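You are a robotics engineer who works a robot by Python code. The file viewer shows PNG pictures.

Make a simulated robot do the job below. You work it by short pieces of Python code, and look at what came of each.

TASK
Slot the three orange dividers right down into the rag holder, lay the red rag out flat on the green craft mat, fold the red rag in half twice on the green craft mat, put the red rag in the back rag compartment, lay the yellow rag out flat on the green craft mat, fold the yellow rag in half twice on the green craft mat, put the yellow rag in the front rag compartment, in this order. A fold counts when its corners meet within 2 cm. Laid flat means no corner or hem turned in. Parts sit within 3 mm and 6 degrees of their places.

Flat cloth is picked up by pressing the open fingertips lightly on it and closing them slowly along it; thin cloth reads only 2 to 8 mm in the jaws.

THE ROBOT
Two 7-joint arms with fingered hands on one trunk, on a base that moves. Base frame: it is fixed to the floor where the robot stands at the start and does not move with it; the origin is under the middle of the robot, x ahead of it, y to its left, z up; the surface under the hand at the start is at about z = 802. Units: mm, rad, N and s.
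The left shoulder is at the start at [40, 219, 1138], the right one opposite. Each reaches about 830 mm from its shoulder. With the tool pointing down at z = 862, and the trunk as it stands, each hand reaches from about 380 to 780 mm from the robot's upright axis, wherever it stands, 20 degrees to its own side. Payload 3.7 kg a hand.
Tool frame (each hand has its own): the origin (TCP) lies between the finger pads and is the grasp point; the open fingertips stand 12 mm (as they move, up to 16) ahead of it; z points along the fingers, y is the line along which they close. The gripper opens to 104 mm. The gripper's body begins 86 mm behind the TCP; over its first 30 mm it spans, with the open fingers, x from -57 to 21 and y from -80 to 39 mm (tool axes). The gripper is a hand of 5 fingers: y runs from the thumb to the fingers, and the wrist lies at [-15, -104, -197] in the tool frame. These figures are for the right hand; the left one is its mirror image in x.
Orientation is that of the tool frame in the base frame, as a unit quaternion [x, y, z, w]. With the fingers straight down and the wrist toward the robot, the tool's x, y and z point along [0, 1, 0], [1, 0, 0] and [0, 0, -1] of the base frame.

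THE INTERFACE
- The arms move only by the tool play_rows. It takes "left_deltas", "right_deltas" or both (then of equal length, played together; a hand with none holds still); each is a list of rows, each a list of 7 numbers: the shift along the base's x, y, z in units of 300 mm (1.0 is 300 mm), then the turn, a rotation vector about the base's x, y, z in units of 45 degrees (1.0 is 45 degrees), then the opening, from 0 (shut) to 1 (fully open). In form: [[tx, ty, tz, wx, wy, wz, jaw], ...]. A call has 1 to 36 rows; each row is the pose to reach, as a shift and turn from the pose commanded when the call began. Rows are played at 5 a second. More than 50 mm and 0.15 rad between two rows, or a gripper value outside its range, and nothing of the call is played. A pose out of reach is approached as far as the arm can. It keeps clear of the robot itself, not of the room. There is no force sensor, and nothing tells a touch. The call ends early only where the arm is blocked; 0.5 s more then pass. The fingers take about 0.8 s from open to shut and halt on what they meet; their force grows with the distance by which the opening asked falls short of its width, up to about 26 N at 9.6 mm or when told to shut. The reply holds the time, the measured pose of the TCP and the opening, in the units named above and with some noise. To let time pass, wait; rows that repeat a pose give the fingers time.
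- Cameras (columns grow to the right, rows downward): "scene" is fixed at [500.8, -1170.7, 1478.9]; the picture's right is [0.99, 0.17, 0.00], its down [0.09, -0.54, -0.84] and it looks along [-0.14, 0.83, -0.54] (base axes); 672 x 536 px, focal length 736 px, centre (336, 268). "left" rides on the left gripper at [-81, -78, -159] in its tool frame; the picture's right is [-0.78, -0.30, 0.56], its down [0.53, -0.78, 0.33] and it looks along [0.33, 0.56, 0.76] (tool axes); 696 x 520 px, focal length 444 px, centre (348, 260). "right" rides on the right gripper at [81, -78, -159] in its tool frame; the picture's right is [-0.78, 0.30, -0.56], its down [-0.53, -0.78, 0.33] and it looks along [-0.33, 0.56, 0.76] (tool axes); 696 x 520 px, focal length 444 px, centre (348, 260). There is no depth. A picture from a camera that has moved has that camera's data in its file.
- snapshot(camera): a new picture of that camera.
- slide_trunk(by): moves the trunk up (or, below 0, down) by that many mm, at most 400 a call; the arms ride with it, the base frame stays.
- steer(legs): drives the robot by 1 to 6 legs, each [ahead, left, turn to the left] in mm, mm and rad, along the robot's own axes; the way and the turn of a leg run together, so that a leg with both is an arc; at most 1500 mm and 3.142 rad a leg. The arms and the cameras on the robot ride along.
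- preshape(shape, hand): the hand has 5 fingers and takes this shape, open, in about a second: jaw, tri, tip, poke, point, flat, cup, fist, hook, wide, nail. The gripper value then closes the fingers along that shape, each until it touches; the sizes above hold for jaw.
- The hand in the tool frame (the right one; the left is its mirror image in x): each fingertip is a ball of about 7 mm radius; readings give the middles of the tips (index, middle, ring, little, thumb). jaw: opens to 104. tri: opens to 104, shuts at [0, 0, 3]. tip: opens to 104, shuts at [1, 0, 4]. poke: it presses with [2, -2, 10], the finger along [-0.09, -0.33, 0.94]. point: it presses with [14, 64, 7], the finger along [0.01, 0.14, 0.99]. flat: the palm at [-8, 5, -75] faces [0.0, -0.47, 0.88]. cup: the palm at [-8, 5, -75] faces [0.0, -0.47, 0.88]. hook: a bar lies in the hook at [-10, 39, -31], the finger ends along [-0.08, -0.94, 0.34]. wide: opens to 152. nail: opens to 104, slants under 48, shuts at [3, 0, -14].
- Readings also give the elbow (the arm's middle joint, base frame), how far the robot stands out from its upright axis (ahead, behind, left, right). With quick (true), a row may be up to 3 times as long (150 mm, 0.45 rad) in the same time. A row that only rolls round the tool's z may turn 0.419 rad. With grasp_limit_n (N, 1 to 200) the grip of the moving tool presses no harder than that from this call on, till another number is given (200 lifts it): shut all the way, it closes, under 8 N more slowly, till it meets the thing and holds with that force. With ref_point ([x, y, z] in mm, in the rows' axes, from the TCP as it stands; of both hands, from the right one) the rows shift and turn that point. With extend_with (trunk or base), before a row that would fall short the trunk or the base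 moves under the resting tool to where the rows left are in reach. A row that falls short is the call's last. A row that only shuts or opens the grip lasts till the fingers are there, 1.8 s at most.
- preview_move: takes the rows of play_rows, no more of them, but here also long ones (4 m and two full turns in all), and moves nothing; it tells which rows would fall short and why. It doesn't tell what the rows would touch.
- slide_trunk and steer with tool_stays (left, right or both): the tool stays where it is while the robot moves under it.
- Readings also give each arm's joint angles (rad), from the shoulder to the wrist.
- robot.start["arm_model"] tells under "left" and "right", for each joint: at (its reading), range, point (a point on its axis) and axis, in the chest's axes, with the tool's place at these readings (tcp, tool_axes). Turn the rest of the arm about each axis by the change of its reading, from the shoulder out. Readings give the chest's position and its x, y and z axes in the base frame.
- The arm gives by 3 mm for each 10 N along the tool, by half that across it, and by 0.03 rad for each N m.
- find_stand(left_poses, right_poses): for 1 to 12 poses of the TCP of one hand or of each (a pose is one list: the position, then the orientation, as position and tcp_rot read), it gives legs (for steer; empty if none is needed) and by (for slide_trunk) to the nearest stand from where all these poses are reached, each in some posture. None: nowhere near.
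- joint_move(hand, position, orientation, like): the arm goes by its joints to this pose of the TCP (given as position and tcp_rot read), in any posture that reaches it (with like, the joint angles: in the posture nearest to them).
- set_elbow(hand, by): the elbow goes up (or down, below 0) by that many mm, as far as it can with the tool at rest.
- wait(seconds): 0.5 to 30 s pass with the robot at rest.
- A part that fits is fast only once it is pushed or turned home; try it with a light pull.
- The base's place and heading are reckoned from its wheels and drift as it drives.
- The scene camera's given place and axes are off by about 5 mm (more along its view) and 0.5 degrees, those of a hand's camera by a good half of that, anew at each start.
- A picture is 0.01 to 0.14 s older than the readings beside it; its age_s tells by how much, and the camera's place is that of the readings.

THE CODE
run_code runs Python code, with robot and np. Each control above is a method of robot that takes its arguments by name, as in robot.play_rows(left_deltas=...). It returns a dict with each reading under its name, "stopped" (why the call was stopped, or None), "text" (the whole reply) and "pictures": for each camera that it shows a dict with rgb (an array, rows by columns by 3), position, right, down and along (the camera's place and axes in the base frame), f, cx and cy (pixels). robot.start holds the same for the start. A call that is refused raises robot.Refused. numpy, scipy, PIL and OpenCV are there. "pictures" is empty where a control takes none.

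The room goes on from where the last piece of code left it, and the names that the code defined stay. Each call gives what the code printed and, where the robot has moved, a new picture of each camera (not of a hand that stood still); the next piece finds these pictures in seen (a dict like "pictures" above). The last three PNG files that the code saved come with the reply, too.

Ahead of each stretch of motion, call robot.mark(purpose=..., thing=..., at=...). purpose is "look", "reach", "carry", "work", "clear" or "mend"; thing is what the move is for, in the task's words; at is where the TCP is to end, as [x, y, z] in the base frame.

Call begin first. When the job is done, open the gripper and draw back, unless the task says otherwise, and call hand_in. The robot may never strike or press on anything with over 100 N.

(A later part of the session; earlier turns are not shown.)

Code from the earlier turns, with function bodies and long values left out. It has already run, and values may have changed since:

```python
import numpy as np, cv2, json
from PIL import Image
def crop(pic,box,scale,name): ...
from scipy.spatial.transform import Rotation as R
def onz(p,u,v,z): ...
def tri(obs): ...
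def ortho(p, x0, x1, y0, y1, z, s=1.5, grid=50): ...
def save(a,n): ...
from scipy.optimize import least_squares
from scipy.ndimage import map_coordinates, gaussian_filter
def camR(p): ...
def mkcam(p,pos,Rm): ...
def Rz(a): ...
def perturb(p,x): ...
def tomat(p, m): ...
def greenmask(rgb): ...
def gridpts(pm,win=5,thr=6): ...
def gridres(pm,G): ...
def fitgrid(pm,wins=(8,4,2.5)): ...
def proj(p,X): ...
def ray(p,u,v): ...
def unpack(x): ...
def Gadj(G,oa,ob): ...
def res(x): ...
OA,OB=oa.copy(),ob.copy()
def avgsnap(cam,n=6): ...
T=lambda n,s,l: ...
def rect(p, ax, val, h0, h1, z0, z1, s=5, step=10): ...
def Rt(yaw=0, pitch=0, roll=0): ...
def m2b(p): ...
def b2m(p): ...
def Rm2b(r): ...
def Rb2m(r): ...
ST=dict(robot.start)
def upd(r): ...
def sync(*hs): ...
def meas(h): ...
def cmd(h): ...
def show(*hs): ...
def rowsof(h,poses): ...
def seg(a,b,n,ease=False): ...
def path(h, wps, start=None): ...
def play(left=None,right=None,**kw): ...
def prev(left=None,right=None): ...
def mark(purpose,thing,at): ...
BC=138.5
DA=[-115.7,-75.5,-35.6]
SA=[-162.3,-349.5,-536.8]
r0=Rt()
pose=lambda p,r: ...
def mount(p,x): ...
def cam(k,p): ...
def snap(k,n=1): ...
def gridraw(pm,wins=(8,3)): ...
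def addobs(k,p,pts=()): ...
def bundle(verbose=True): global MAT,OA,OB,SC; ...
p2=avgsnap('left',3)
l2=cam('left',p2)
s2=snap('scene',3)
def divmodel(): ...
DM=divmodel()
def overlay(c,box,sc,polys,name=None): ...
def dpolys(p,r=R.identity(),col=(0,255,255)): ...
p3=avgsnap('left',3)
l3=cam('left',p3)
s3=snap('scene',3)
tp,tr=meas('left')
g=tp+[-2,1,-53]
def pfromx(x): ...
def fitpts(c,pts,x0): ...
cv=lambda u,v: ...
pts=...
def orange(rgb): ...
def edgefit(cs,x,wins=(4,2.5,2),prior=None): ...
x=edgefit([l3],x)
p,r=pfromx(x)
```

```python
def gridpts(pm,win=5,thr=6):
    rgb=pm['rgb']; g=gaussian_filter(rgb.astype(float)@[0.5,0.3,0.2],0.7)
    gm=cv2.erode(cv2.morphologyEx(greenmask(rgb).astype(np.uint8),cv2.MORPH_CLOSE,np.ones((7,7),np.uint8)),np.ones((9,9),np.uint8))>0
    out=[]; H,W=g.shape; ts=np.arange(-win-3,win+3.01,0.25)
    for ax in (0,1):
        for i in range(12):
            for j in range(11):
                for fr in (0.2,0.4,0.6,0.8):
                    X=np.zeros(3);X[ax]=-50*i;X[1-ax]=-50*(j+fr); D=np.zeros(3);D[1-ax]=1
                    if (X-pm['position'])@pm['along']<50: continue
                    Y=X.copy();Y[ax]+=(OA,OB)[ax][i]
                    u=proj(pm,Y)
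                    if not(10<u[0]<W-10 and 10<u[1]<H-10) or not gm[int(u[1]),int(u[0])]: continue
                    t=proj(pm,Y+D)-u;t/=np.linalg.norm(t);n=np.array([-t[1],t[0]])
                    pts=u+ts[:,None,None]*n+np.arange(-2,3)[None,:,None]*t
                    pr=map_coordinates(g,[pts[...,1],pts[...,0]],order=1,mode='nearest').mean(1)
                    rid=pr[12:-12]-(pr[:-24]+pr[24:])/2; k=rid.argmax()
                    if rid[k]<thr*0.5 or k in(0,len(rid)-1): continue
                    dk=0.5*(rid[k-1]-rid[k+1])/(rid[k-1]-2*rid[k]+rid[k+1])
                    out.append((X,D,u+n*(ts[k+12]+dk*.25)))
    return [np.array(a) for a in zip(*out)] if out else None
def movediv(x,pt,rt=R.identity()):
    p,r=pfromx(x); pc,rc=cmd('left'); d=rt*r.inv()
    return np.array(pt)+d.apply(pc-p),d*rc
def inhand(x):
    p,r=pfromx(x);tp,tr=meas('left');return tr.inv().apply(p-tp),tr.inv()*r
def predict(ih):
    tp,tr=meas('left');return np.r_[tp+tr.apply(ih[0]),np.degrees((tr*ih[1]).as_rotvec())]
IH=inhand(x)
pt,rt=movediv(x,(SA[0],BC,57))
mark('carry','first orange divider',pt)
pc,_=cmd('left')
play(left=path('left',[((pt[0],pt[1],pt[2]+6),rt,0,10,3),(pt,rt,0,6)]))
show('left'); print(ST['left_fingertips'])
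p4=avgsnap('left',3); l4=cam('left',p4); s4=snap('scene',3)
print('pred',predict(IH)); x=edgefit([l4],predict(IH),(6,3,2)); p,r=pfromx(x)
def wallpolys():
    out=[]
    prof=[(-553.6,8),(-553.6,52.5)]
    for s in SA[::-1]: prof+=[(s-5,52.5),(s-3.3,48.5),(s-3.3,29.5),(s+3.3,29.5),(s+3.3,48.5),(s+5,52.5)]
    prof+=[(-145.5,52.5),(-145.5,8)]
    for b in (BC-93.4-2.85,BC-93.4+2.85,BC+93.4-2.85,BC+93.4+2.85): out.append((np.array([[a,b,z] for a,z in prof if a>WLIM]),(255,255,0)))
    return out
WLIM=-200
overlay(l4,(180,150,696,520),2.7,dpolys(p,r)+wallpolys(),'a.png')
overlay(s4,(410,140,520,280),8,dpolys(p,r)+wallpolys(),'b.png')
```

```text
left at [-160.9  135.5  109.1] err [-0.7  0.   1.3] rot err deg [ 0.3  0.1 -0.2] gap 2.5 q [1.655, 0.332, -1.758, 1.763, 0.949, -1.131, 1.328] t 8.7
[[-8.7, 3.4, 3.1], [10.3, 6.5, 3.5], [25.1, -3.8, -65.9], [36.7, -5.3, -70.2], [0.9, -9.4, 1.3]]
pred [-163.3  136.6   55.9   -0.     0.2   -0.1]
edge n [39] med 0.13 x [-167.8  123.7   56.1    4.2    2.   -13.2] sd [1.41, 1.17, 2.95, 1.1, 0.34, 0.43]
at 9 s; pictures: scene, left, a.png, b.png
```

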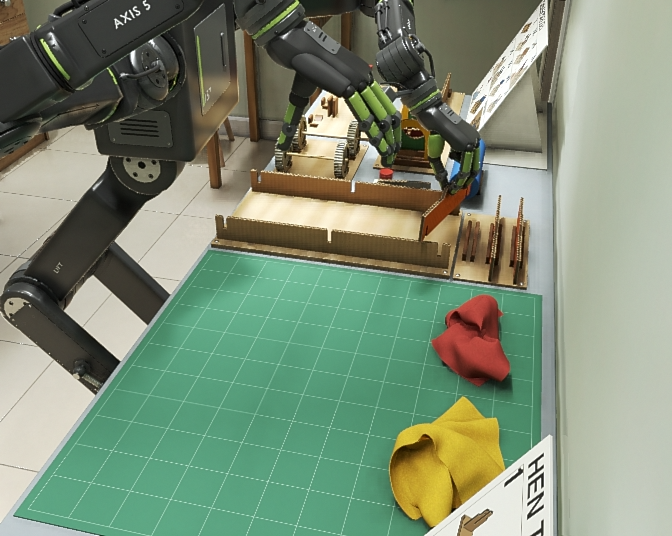

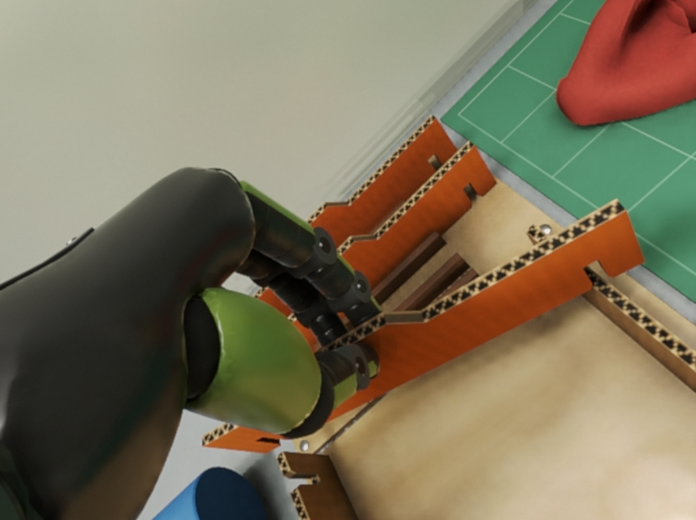

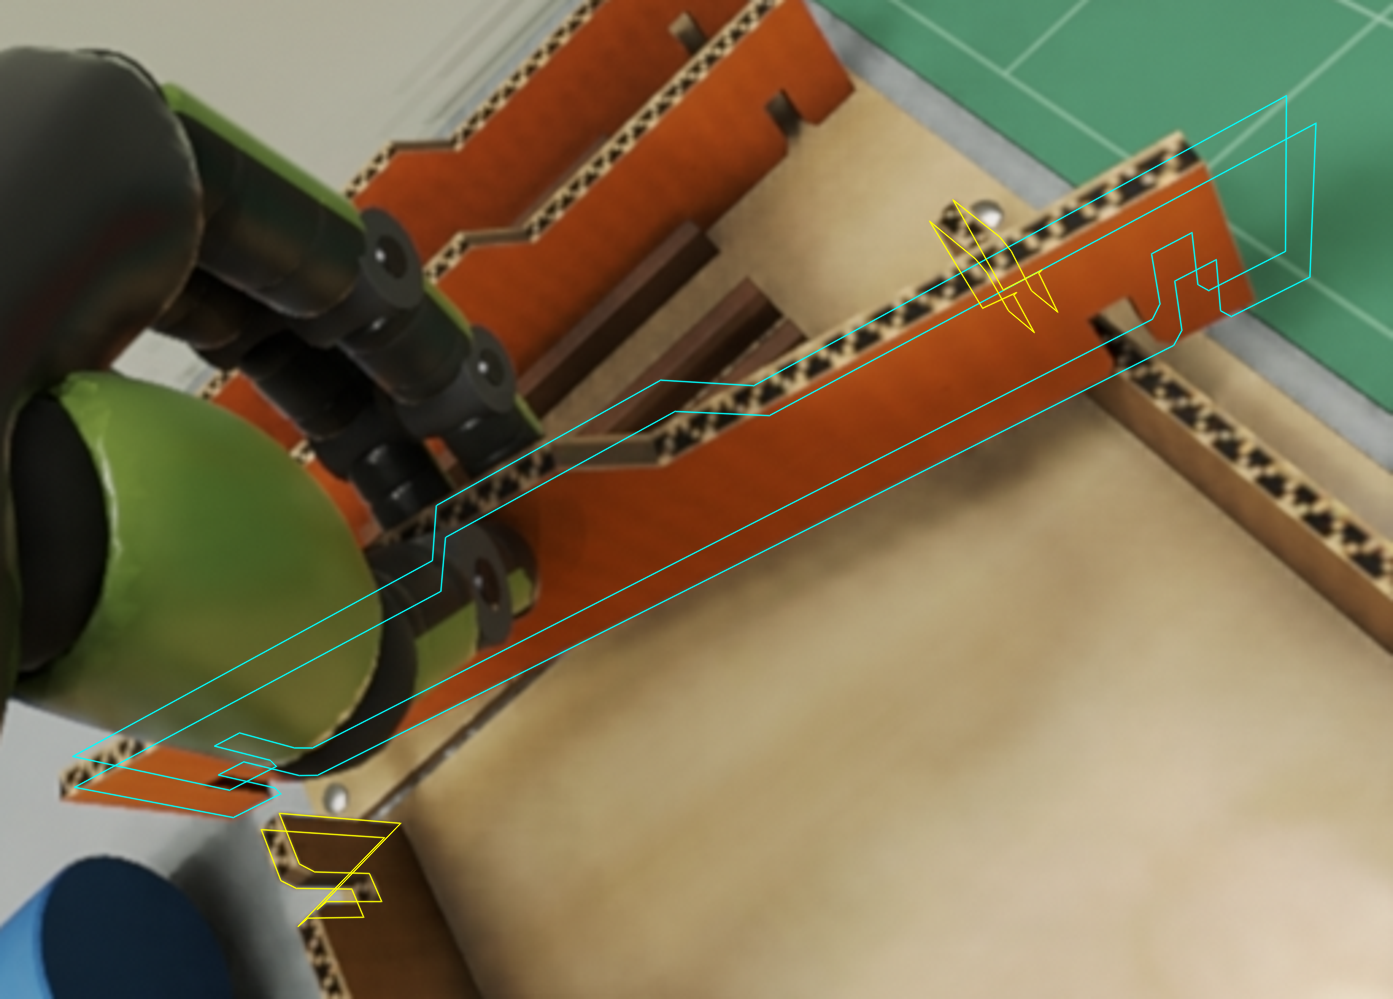

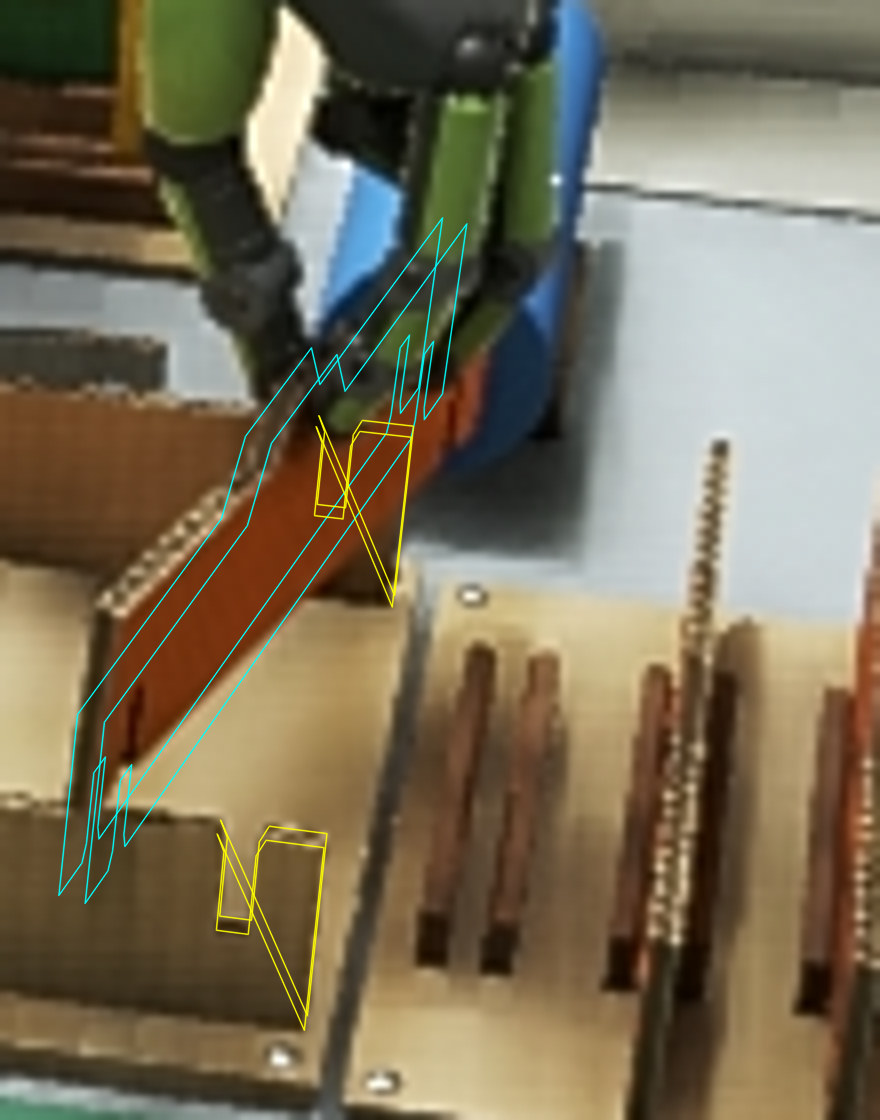

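```python
def autofit(c,x0,yaws=np.arange(-20,21,4),verbose=False):
    # coarse search about the grip point, then edge fit
    O=gaussian_filter(orange(c['rgb']),1.5);F=DM[0];X=[];N=[]
    for i in range(len(F)):
        a,b=F[i],F[(i+1)%len(F)];L=np.linalg.norm(b-a);n=max(1,int(L/5))
        if L<6: continue
        for t in (np.arange(n)+.5)/n: X.append(a+(b-a)*t);N.append(np.cross((b-a)/L,[1,0,0]))
    X=np.array(X);N=np.array(N);g=np.array([0,0,51.]);p0,r0_=pfromx(x0);G=p0+r0_.apply(g)
    def sc(y):
        r=R.from_rotvec(np.radians(y[3:]))*r0_;p=G+y[:3]-r.apply(g)
        u1=proj(c,r.apply(X-N*2.5)+p);u2=proj(c,r.apply(X+N*2.5)+p)
        return (map_coordinates(O,u1.T[::-1],order=1)-map_coordinates(O,u2.T[::-1],order=1)).mean(),np.r_[p,np.degrees(r.as_rotvec())]
    cand=sorted([(-sc(np.array([dx,0,0,rx,ry,yw]))[0],(dx,0,0,rx,ry,yw)) for yw in np.arange(-24,25,2) for ry in (-8,-4,0,4,8) for dx in(-2,0,2) for rx in (-3,0,3)])[:4]
    from scipy.optimize import minimize
    best=min([minimize(lambda y:-sc(y)[0]+0.0005*np.sum(np.array(y[:3])**2),np.array(y0,float),method='Nelder-Mead',options=dict(initial_simplex=np.vstack([y0,y0+np.eye(6)*1.5]),maxfev=500,xatol=.1,fatol=1e-3)) for _,y0 in cand],key=lambda r:r.fun)
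    return edgefit([c],sc(best.x)[1],(3,2))
x=autofit(l4,predict(IH))
ims=[]
for i in range(4):
    upd(robot.wait(seconds=0.5)); c=snap('left'); print(ST['clock'],ST['left_finger_gap'],np.array(ST['left_fingertips'])[[0,1,4]].tolist()); xx=autofit(c,x); ims.append(c['rgb'])
save(np.vstack([np.hstack(ims[:2]),np.hstack(ims[2:])]),'a.png')
```

```text
edge n [103] med 0.2 x [-165.3  134.4   57.1   -3.1    3.1  -15.9] sd [0.08, 0.07, 0.26, 0.12, 0.07, 0.06]
9.2 2.5 [[-8.7, 3.4, 3.1], [10.3, 6.5, 3.5], [0.9, -9.4, 1.3]]
edge n [104] med 0.21 x [-165.5  134.4   57.1   -3.1    3.1  -15.9] sd [0.08, 0.07, 0.25, 0.12, 0.07, 0.06]
9.7 2.2 [[-8.0, 6.2, 2.8], [9.8, 6.0, 2.8], [0.9, -9.4, 1.3]]
edge n [108] med 0.23 x [-165.4  135.5   57.1   -1.6    3.2  -13.6] sd [0.09, 0.07, 0.25, 0.13, 0.07, 0.06]
10.2 2.2 [[-8.0, 6.2, 2.8], [9.8, 6.0, 2.8], [0.9, -9.4, 1.3]]
edge n [107] med 0.21 x [-165.4  135.5   57.1   -1.6    3.2  -13.6] sd [0.08, 0.06, 0.22, 0.12, 0.07, 0.06]
10.8 2.2 [[-8.0, 6.2, 2.8], [9.8, 6.0, 2.8], [0.9, -9.4, 1.3]]
edge n [107] med 0.21 x [-165.5  135.5   57.1   -1.6    3.2  -13.6] sd [0.08, 0.06, 0.23, 0.12, 0.07, 0.06]
at 11 s; pictures: scene, a.png
```

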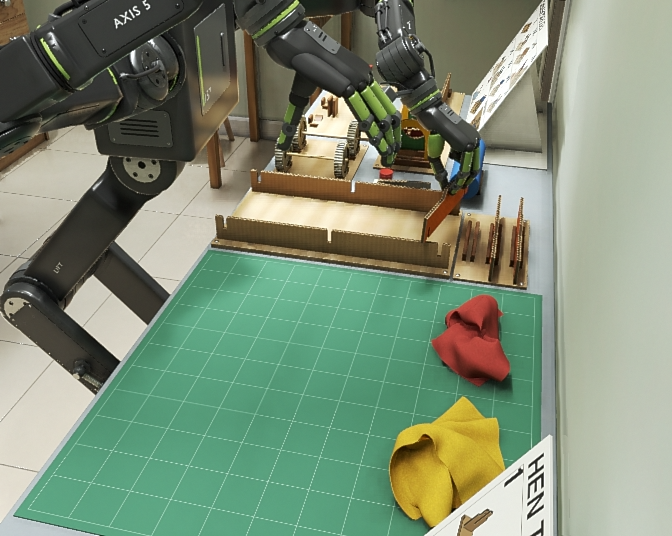

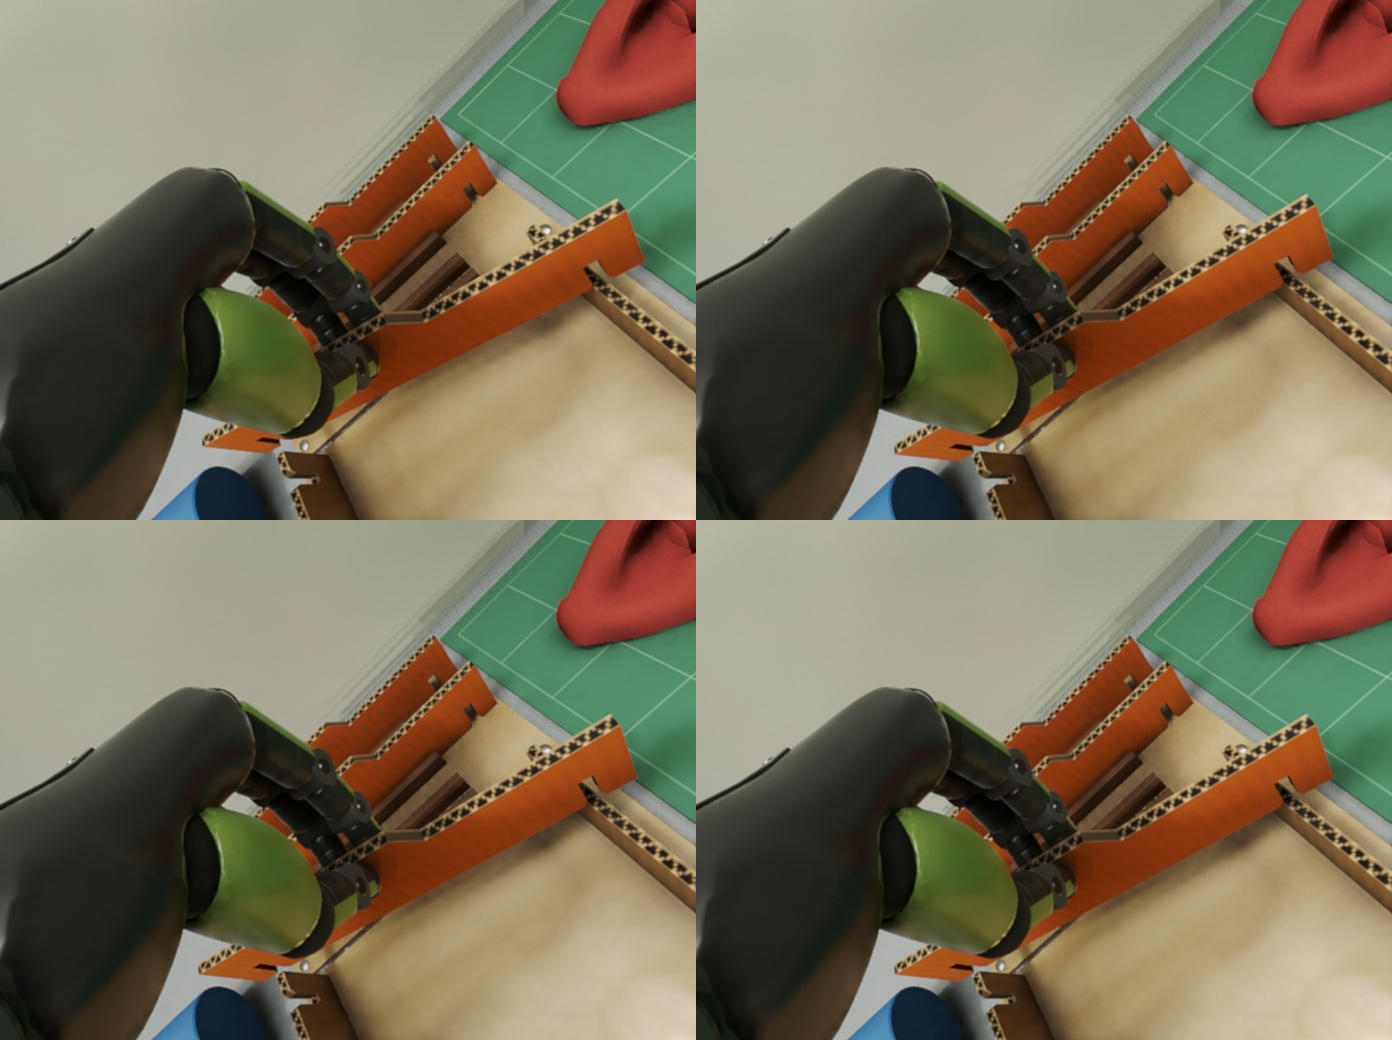

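```python
x=xx; IH=inhand(x); print(IH[0],np.degrees((r0*IH[1]).as_rotvec()))
pt,rt=movediv(x,(SA[0],BC,57))
mark('carry','first orange divider',pt)
pc,rc=cmd('left')
mid=seg((pc,rc,0),(pt,rt,0),4)
play(left=[(p+[0,0,dz],r,0) for (p,r,_),dz in zip(mid,(3,3,2,0))])
show('left'); print(ST['left_fingertips'])
def look(box=(180,150,696,520),sbox=(410,140,520,280)):
    global x,pl,lc,sc_
    pl=avgsnap('left',3); lc=cam('left',pl); sc_=snap('scene',3)
    print('pred',predict(IH)); x=autofit(lc,predict(IH)); p,r=pfromx(x)
    overlay(lc,box,2.7,dpolys(p,r)+wallpolys(),'a.png')
    overlay(sc_,sbox,8,dpolys(p,r)+wallpolys(),'b.png')
look()
```

```text
[ 0.1 -6.3 52. ] [-0.8  5.3 -0.1]
left at [-162.4  138.9  110.4] err [-2.5  1.   2.5] rot err deg [-0.  -0.1 -0.3] gap 2.0 q [1.632, 0.255, -1.77, 1.773, 0.833, -1.346, 1.6] t 11.9
[[-8.0, 6.2, 2.8], [8.2, 5.3, 3.1], [25.1, -3.8, -65.9], [36.7, -5.3, -70.2], [-0.2, -9.5, 2.1]]
pred [-163.7  139.5   58.    -0.3   -0.2   -0.3]
edge n [105] med 0.27 x [-162.7  138.    57.6    0.5   -0.9    0.4] sd [0.1, 0.06, 0.24, 0.12, 0.08, 0.06]
at 12 s; pictures: scene, left, a.png, b.png
```

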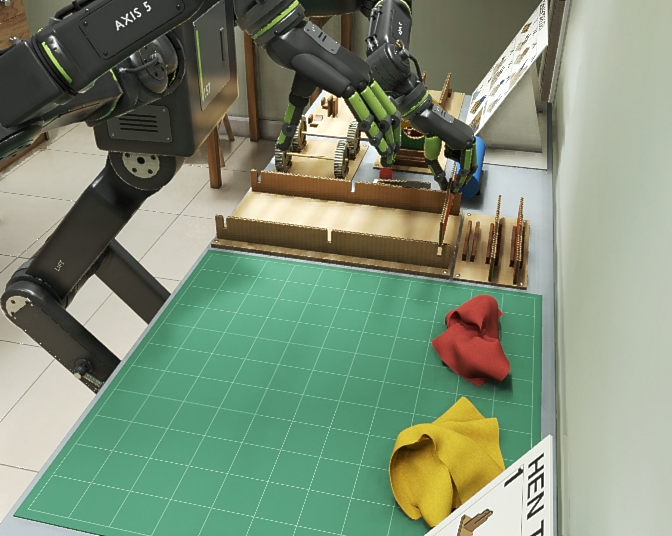

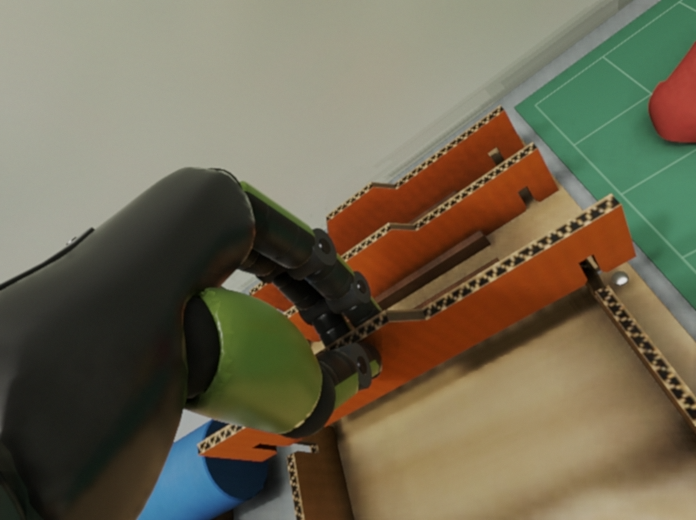

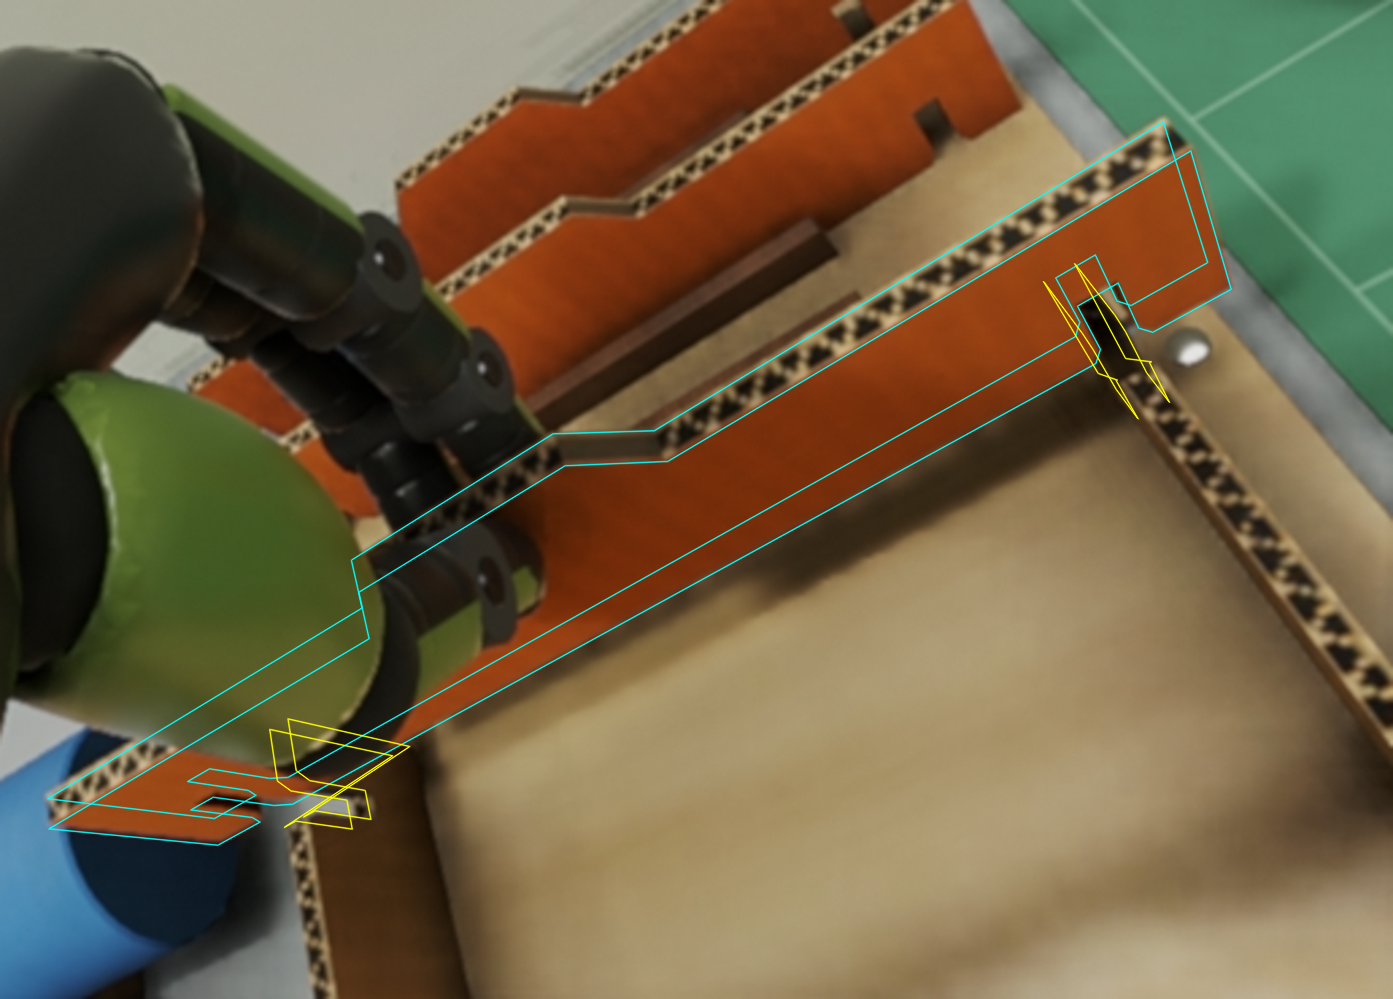

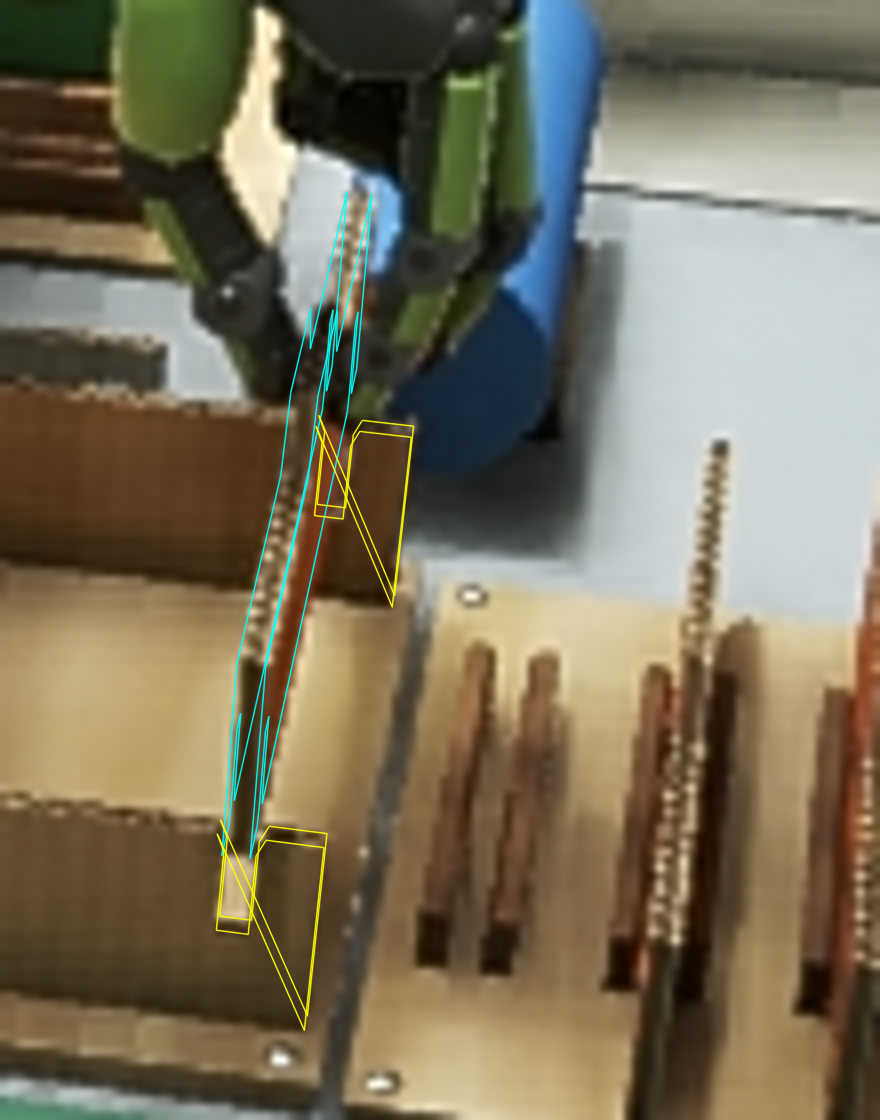

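```python
IH=inhand(x)
pt,rt=movediv(x,(SA[0]+0.2,BC,57.6))
mark('work','first orange divider',pt+[0,0,-50])
play(left=path('left',[(pt+[0,0,-2],rt,0,4),(pt+[0,0,-10],rt,0,4),(pt+[0,0,-25],rt,0,6)]))
show('left'); print(ST['left_fingertips']); look()
```

```text
left at [-159.   138.2   85.6] err [-0.6 -0.6  2.7] rot err deg [0.1 0.2 0.1] gap 2.8 q [1.581, 0.251, -1.789, 1.744, 0.798, -1.312, 1.6] t 13.4
[[-8.0, 6.2, 2.8], [8.5, 5.1, 2.6], [25.1, -3.8, -65.9], [36.7, -5.3, -70.2], [-0.2, -10.8, 2.4]]
pred [-160.4  137.    32.8    0.1    0.3    0.4]
edge n [115] med 0.21 x [-162.   139.    31.9   -0.8    0.1    2.3] sd [0.09, 0.05, 0.21, 0.12, 0.07, 0.07]
at 13 s; pictures: scene, left, a.png, b.png
```

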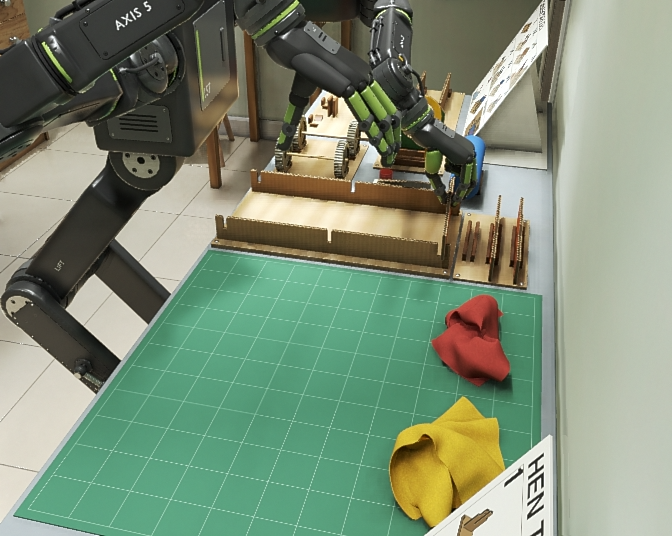

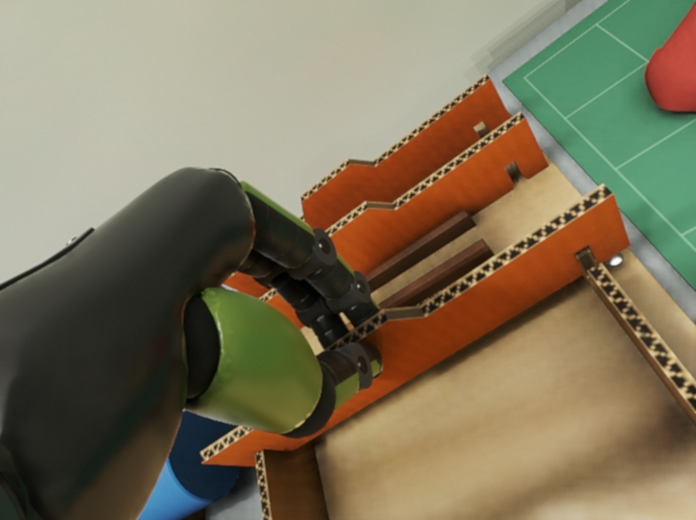

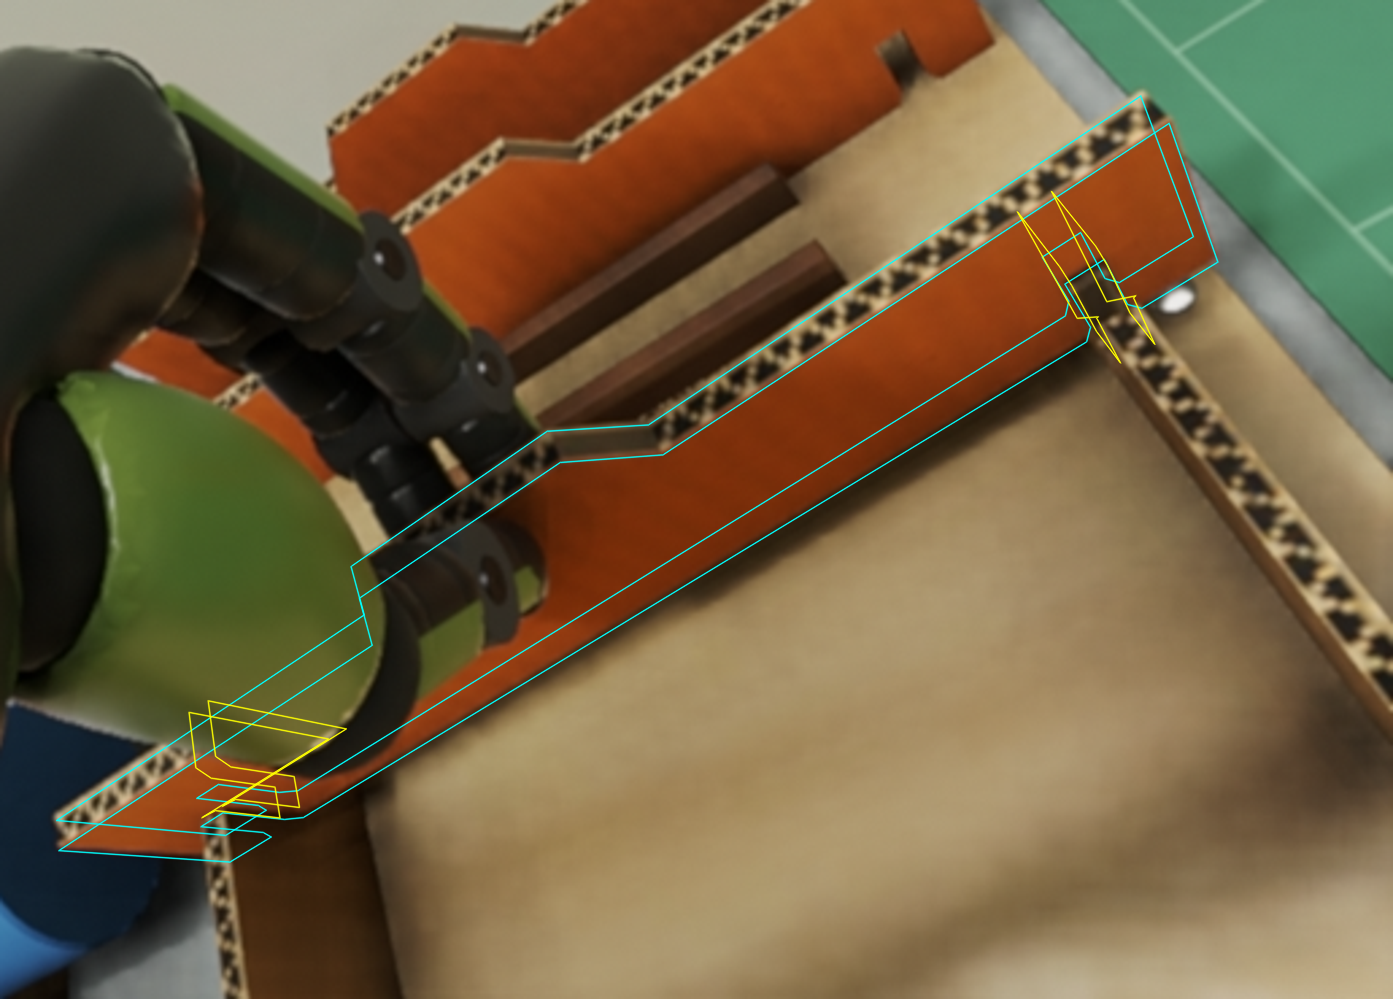

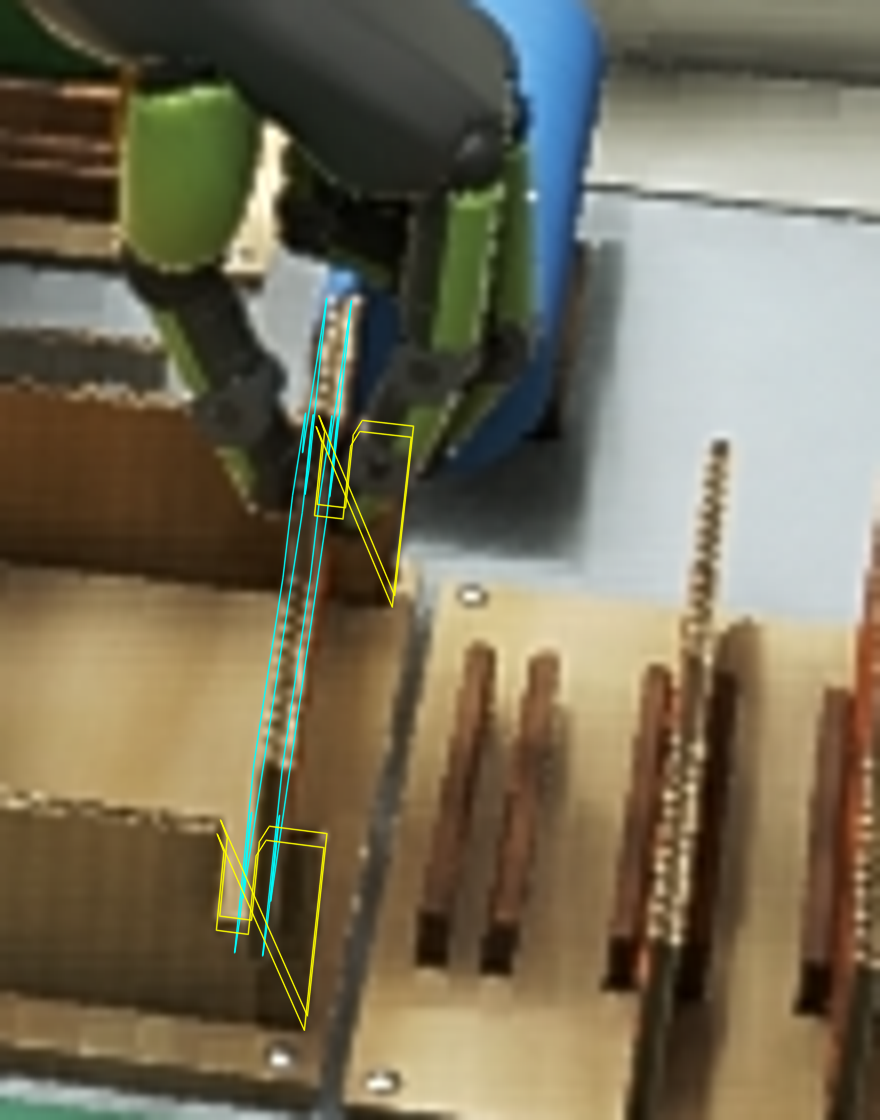

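```python
addobs('left',pl); bundle()
lc=cam('left',pl); sc_=snap('scene',4)
x=autofit(lc,x); p,r=pfromx(x)
print('ends',p+r.apply([0,-93.4,21.5]),p+r.apply([0,93.4,21.5]))
save(np.hstack([rect(sc_,1,27.7,-190,-135,10,100,9),rect(sc_,1,42.3,-190,-135,10,100,9),rect(sc_,1,249,-190,-135,10,100,9)]),'a.png')
overlay(lc,(540,170,680,330),7,dpolys(p,r)+wallpolys(),'b.png')
crop(lc,(190,400,330,520),7,'c.png')
```

```text
obs left 27
MAT [ 662.7 -179.8  803.4] -4.08 
MNT {'scene': [0.0, -1.1, -2.8, -2.2, 6.0, -4.6], 'right': [0.3, 0.5, 1.5, 2.8, -3.3, 3.6], 'left': [-1.2, 0.4, 3.4, -1.7, -0.0, -3.1]} 
scale (np.float64(3.88), np.float64(-6.53)) last px [ 0.4 -0.3  0.5 -1.2 -1.   0.8] {'sh': [-148.7, 32.6, 7.1], 'sr': [-127.8, 32.6, 4.5], 'srf': [-128.1, 245.2, 5.6]}
edge n [116] med 0.24 x [-161.7  139.4   33.    -0.8    0.1    2.3] sd [0.1, 0.05, 0.22, 0.13, 0.07, 0.07]
ends [-157.9   46.4   55.9] [-165.4  233.    53.2]
at 13 s; pictures: a.png, b.png, c.png
```

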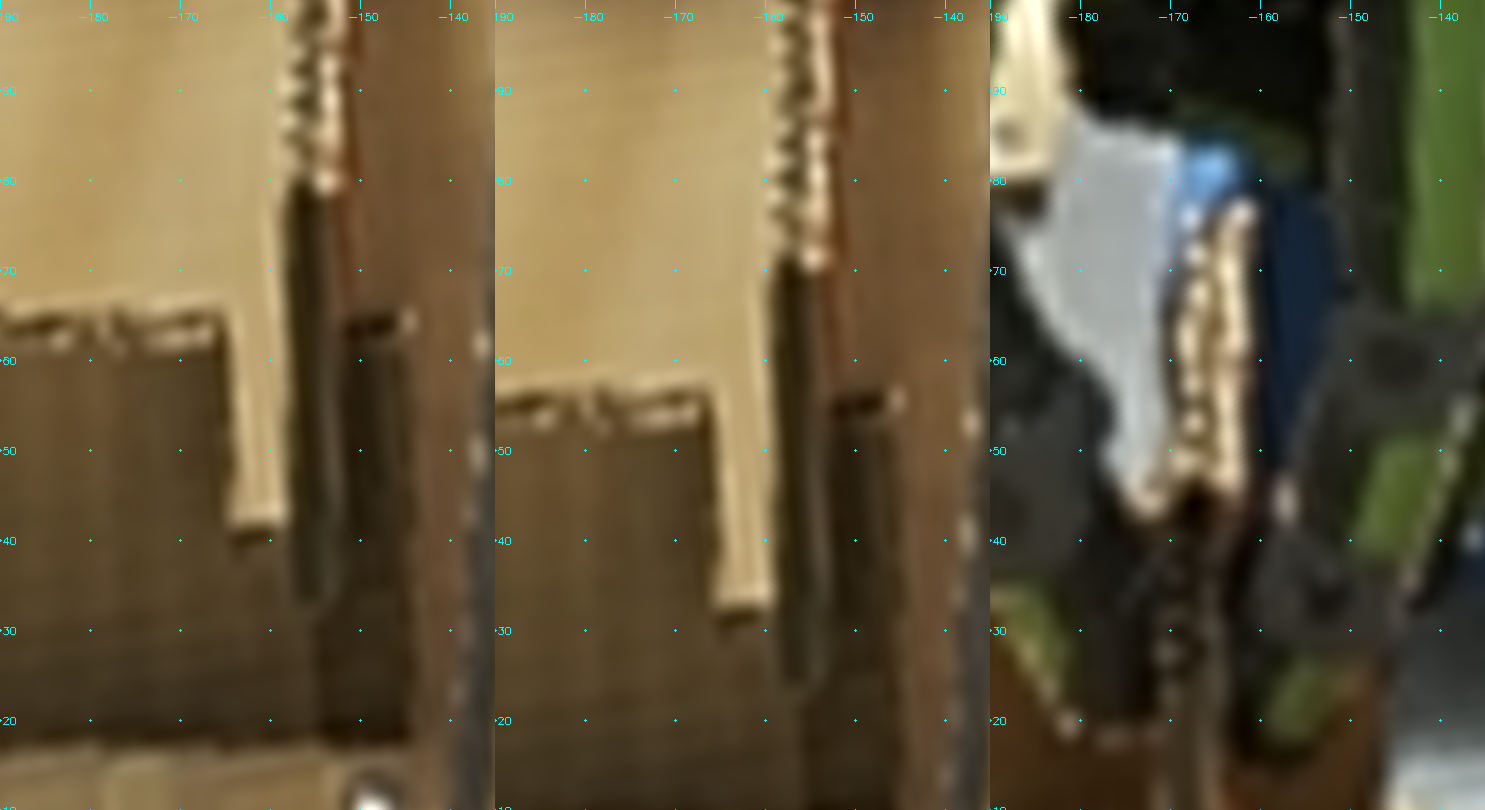

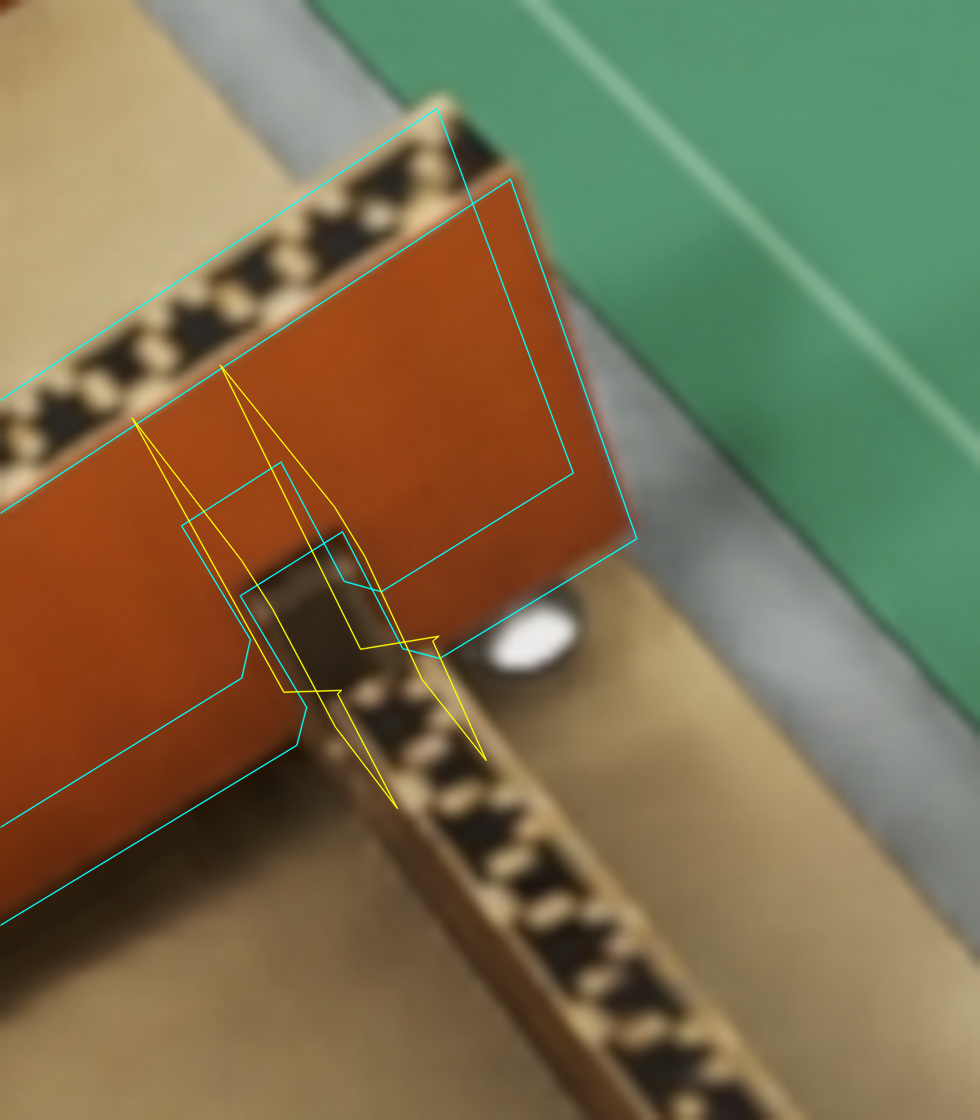

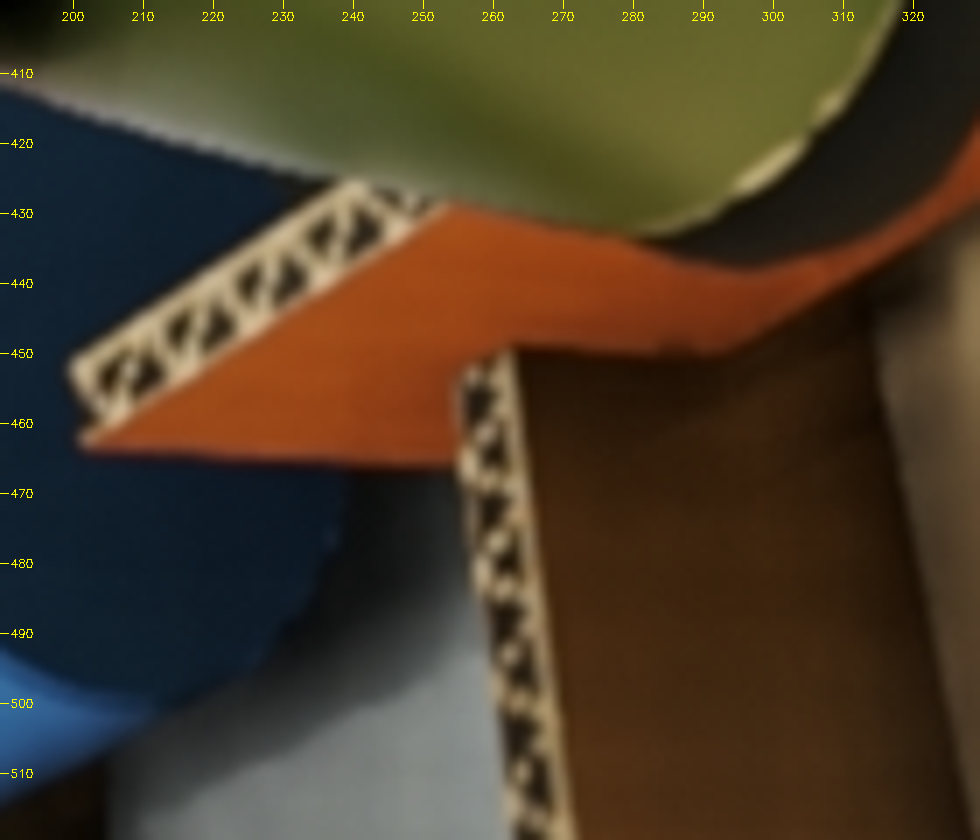

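```python
xs=x.copy(); xs[0]=-160.0; xs[5]=2.4; xs[3]=-0.4
IH=inhand(xs)
pt,rt=movediv(xs,(-162.2,xs[1],32.5))
mark('work','first orange divider',pt)
play(left=path('left',[(pt,rt,0,2,2)]))
show('left'); print(ST['left_fingertips'])
def ends(a0):
    global x,pl,lc,sc_
    pl=avgsnap('left',2); lc=cam('left',pl); sc_=snap('scene',4)
    x=autofit(lc,predict(IH)); p,r=pfromx(x)
    print('ends',p+r.apply([0,-93.4,21.5]),p+r.apply([0,93.4,21.5]))
    a0=round(a0/10)*10
    save(np.hstack([rect(sc_,1,b,a0-27,a0+27,0,100,9) for b in (27.7,42.3,249)]),'a.png')
    overlay(lc,(180,150,696,520),2.2,dpolys(p,r),'b.png')
ends(SA[0])
```

```text
left at [-163.   138.7   85.8] err [-2.   0.2  2.6] rot err deg [ 0.  -0.1 -0.1] gap 2.8 q [1.581, 0.264, -1.792, 1.763, 0.785, -1.288, 1.574] t 14.1
[[-8.0, 6.2, 2.8], [8.5, 5.1, 2.6], [25.1, -3.8, -65.9], [36.7, -5.3, -70.2], [-0.2, -10.8, 2.4]]
edge n [112] med 0.22 x [-163.3  139.3   32.9    0.8   -0.6    0.6] sd [0.09, 0.06, 0.21, 0.11, 0.07, 0.06]
ends [-162.5   45.6   53. ] [-164.5  232.4   55.8]
at 14 s; pictures: scene, left, a.png, b.png
```

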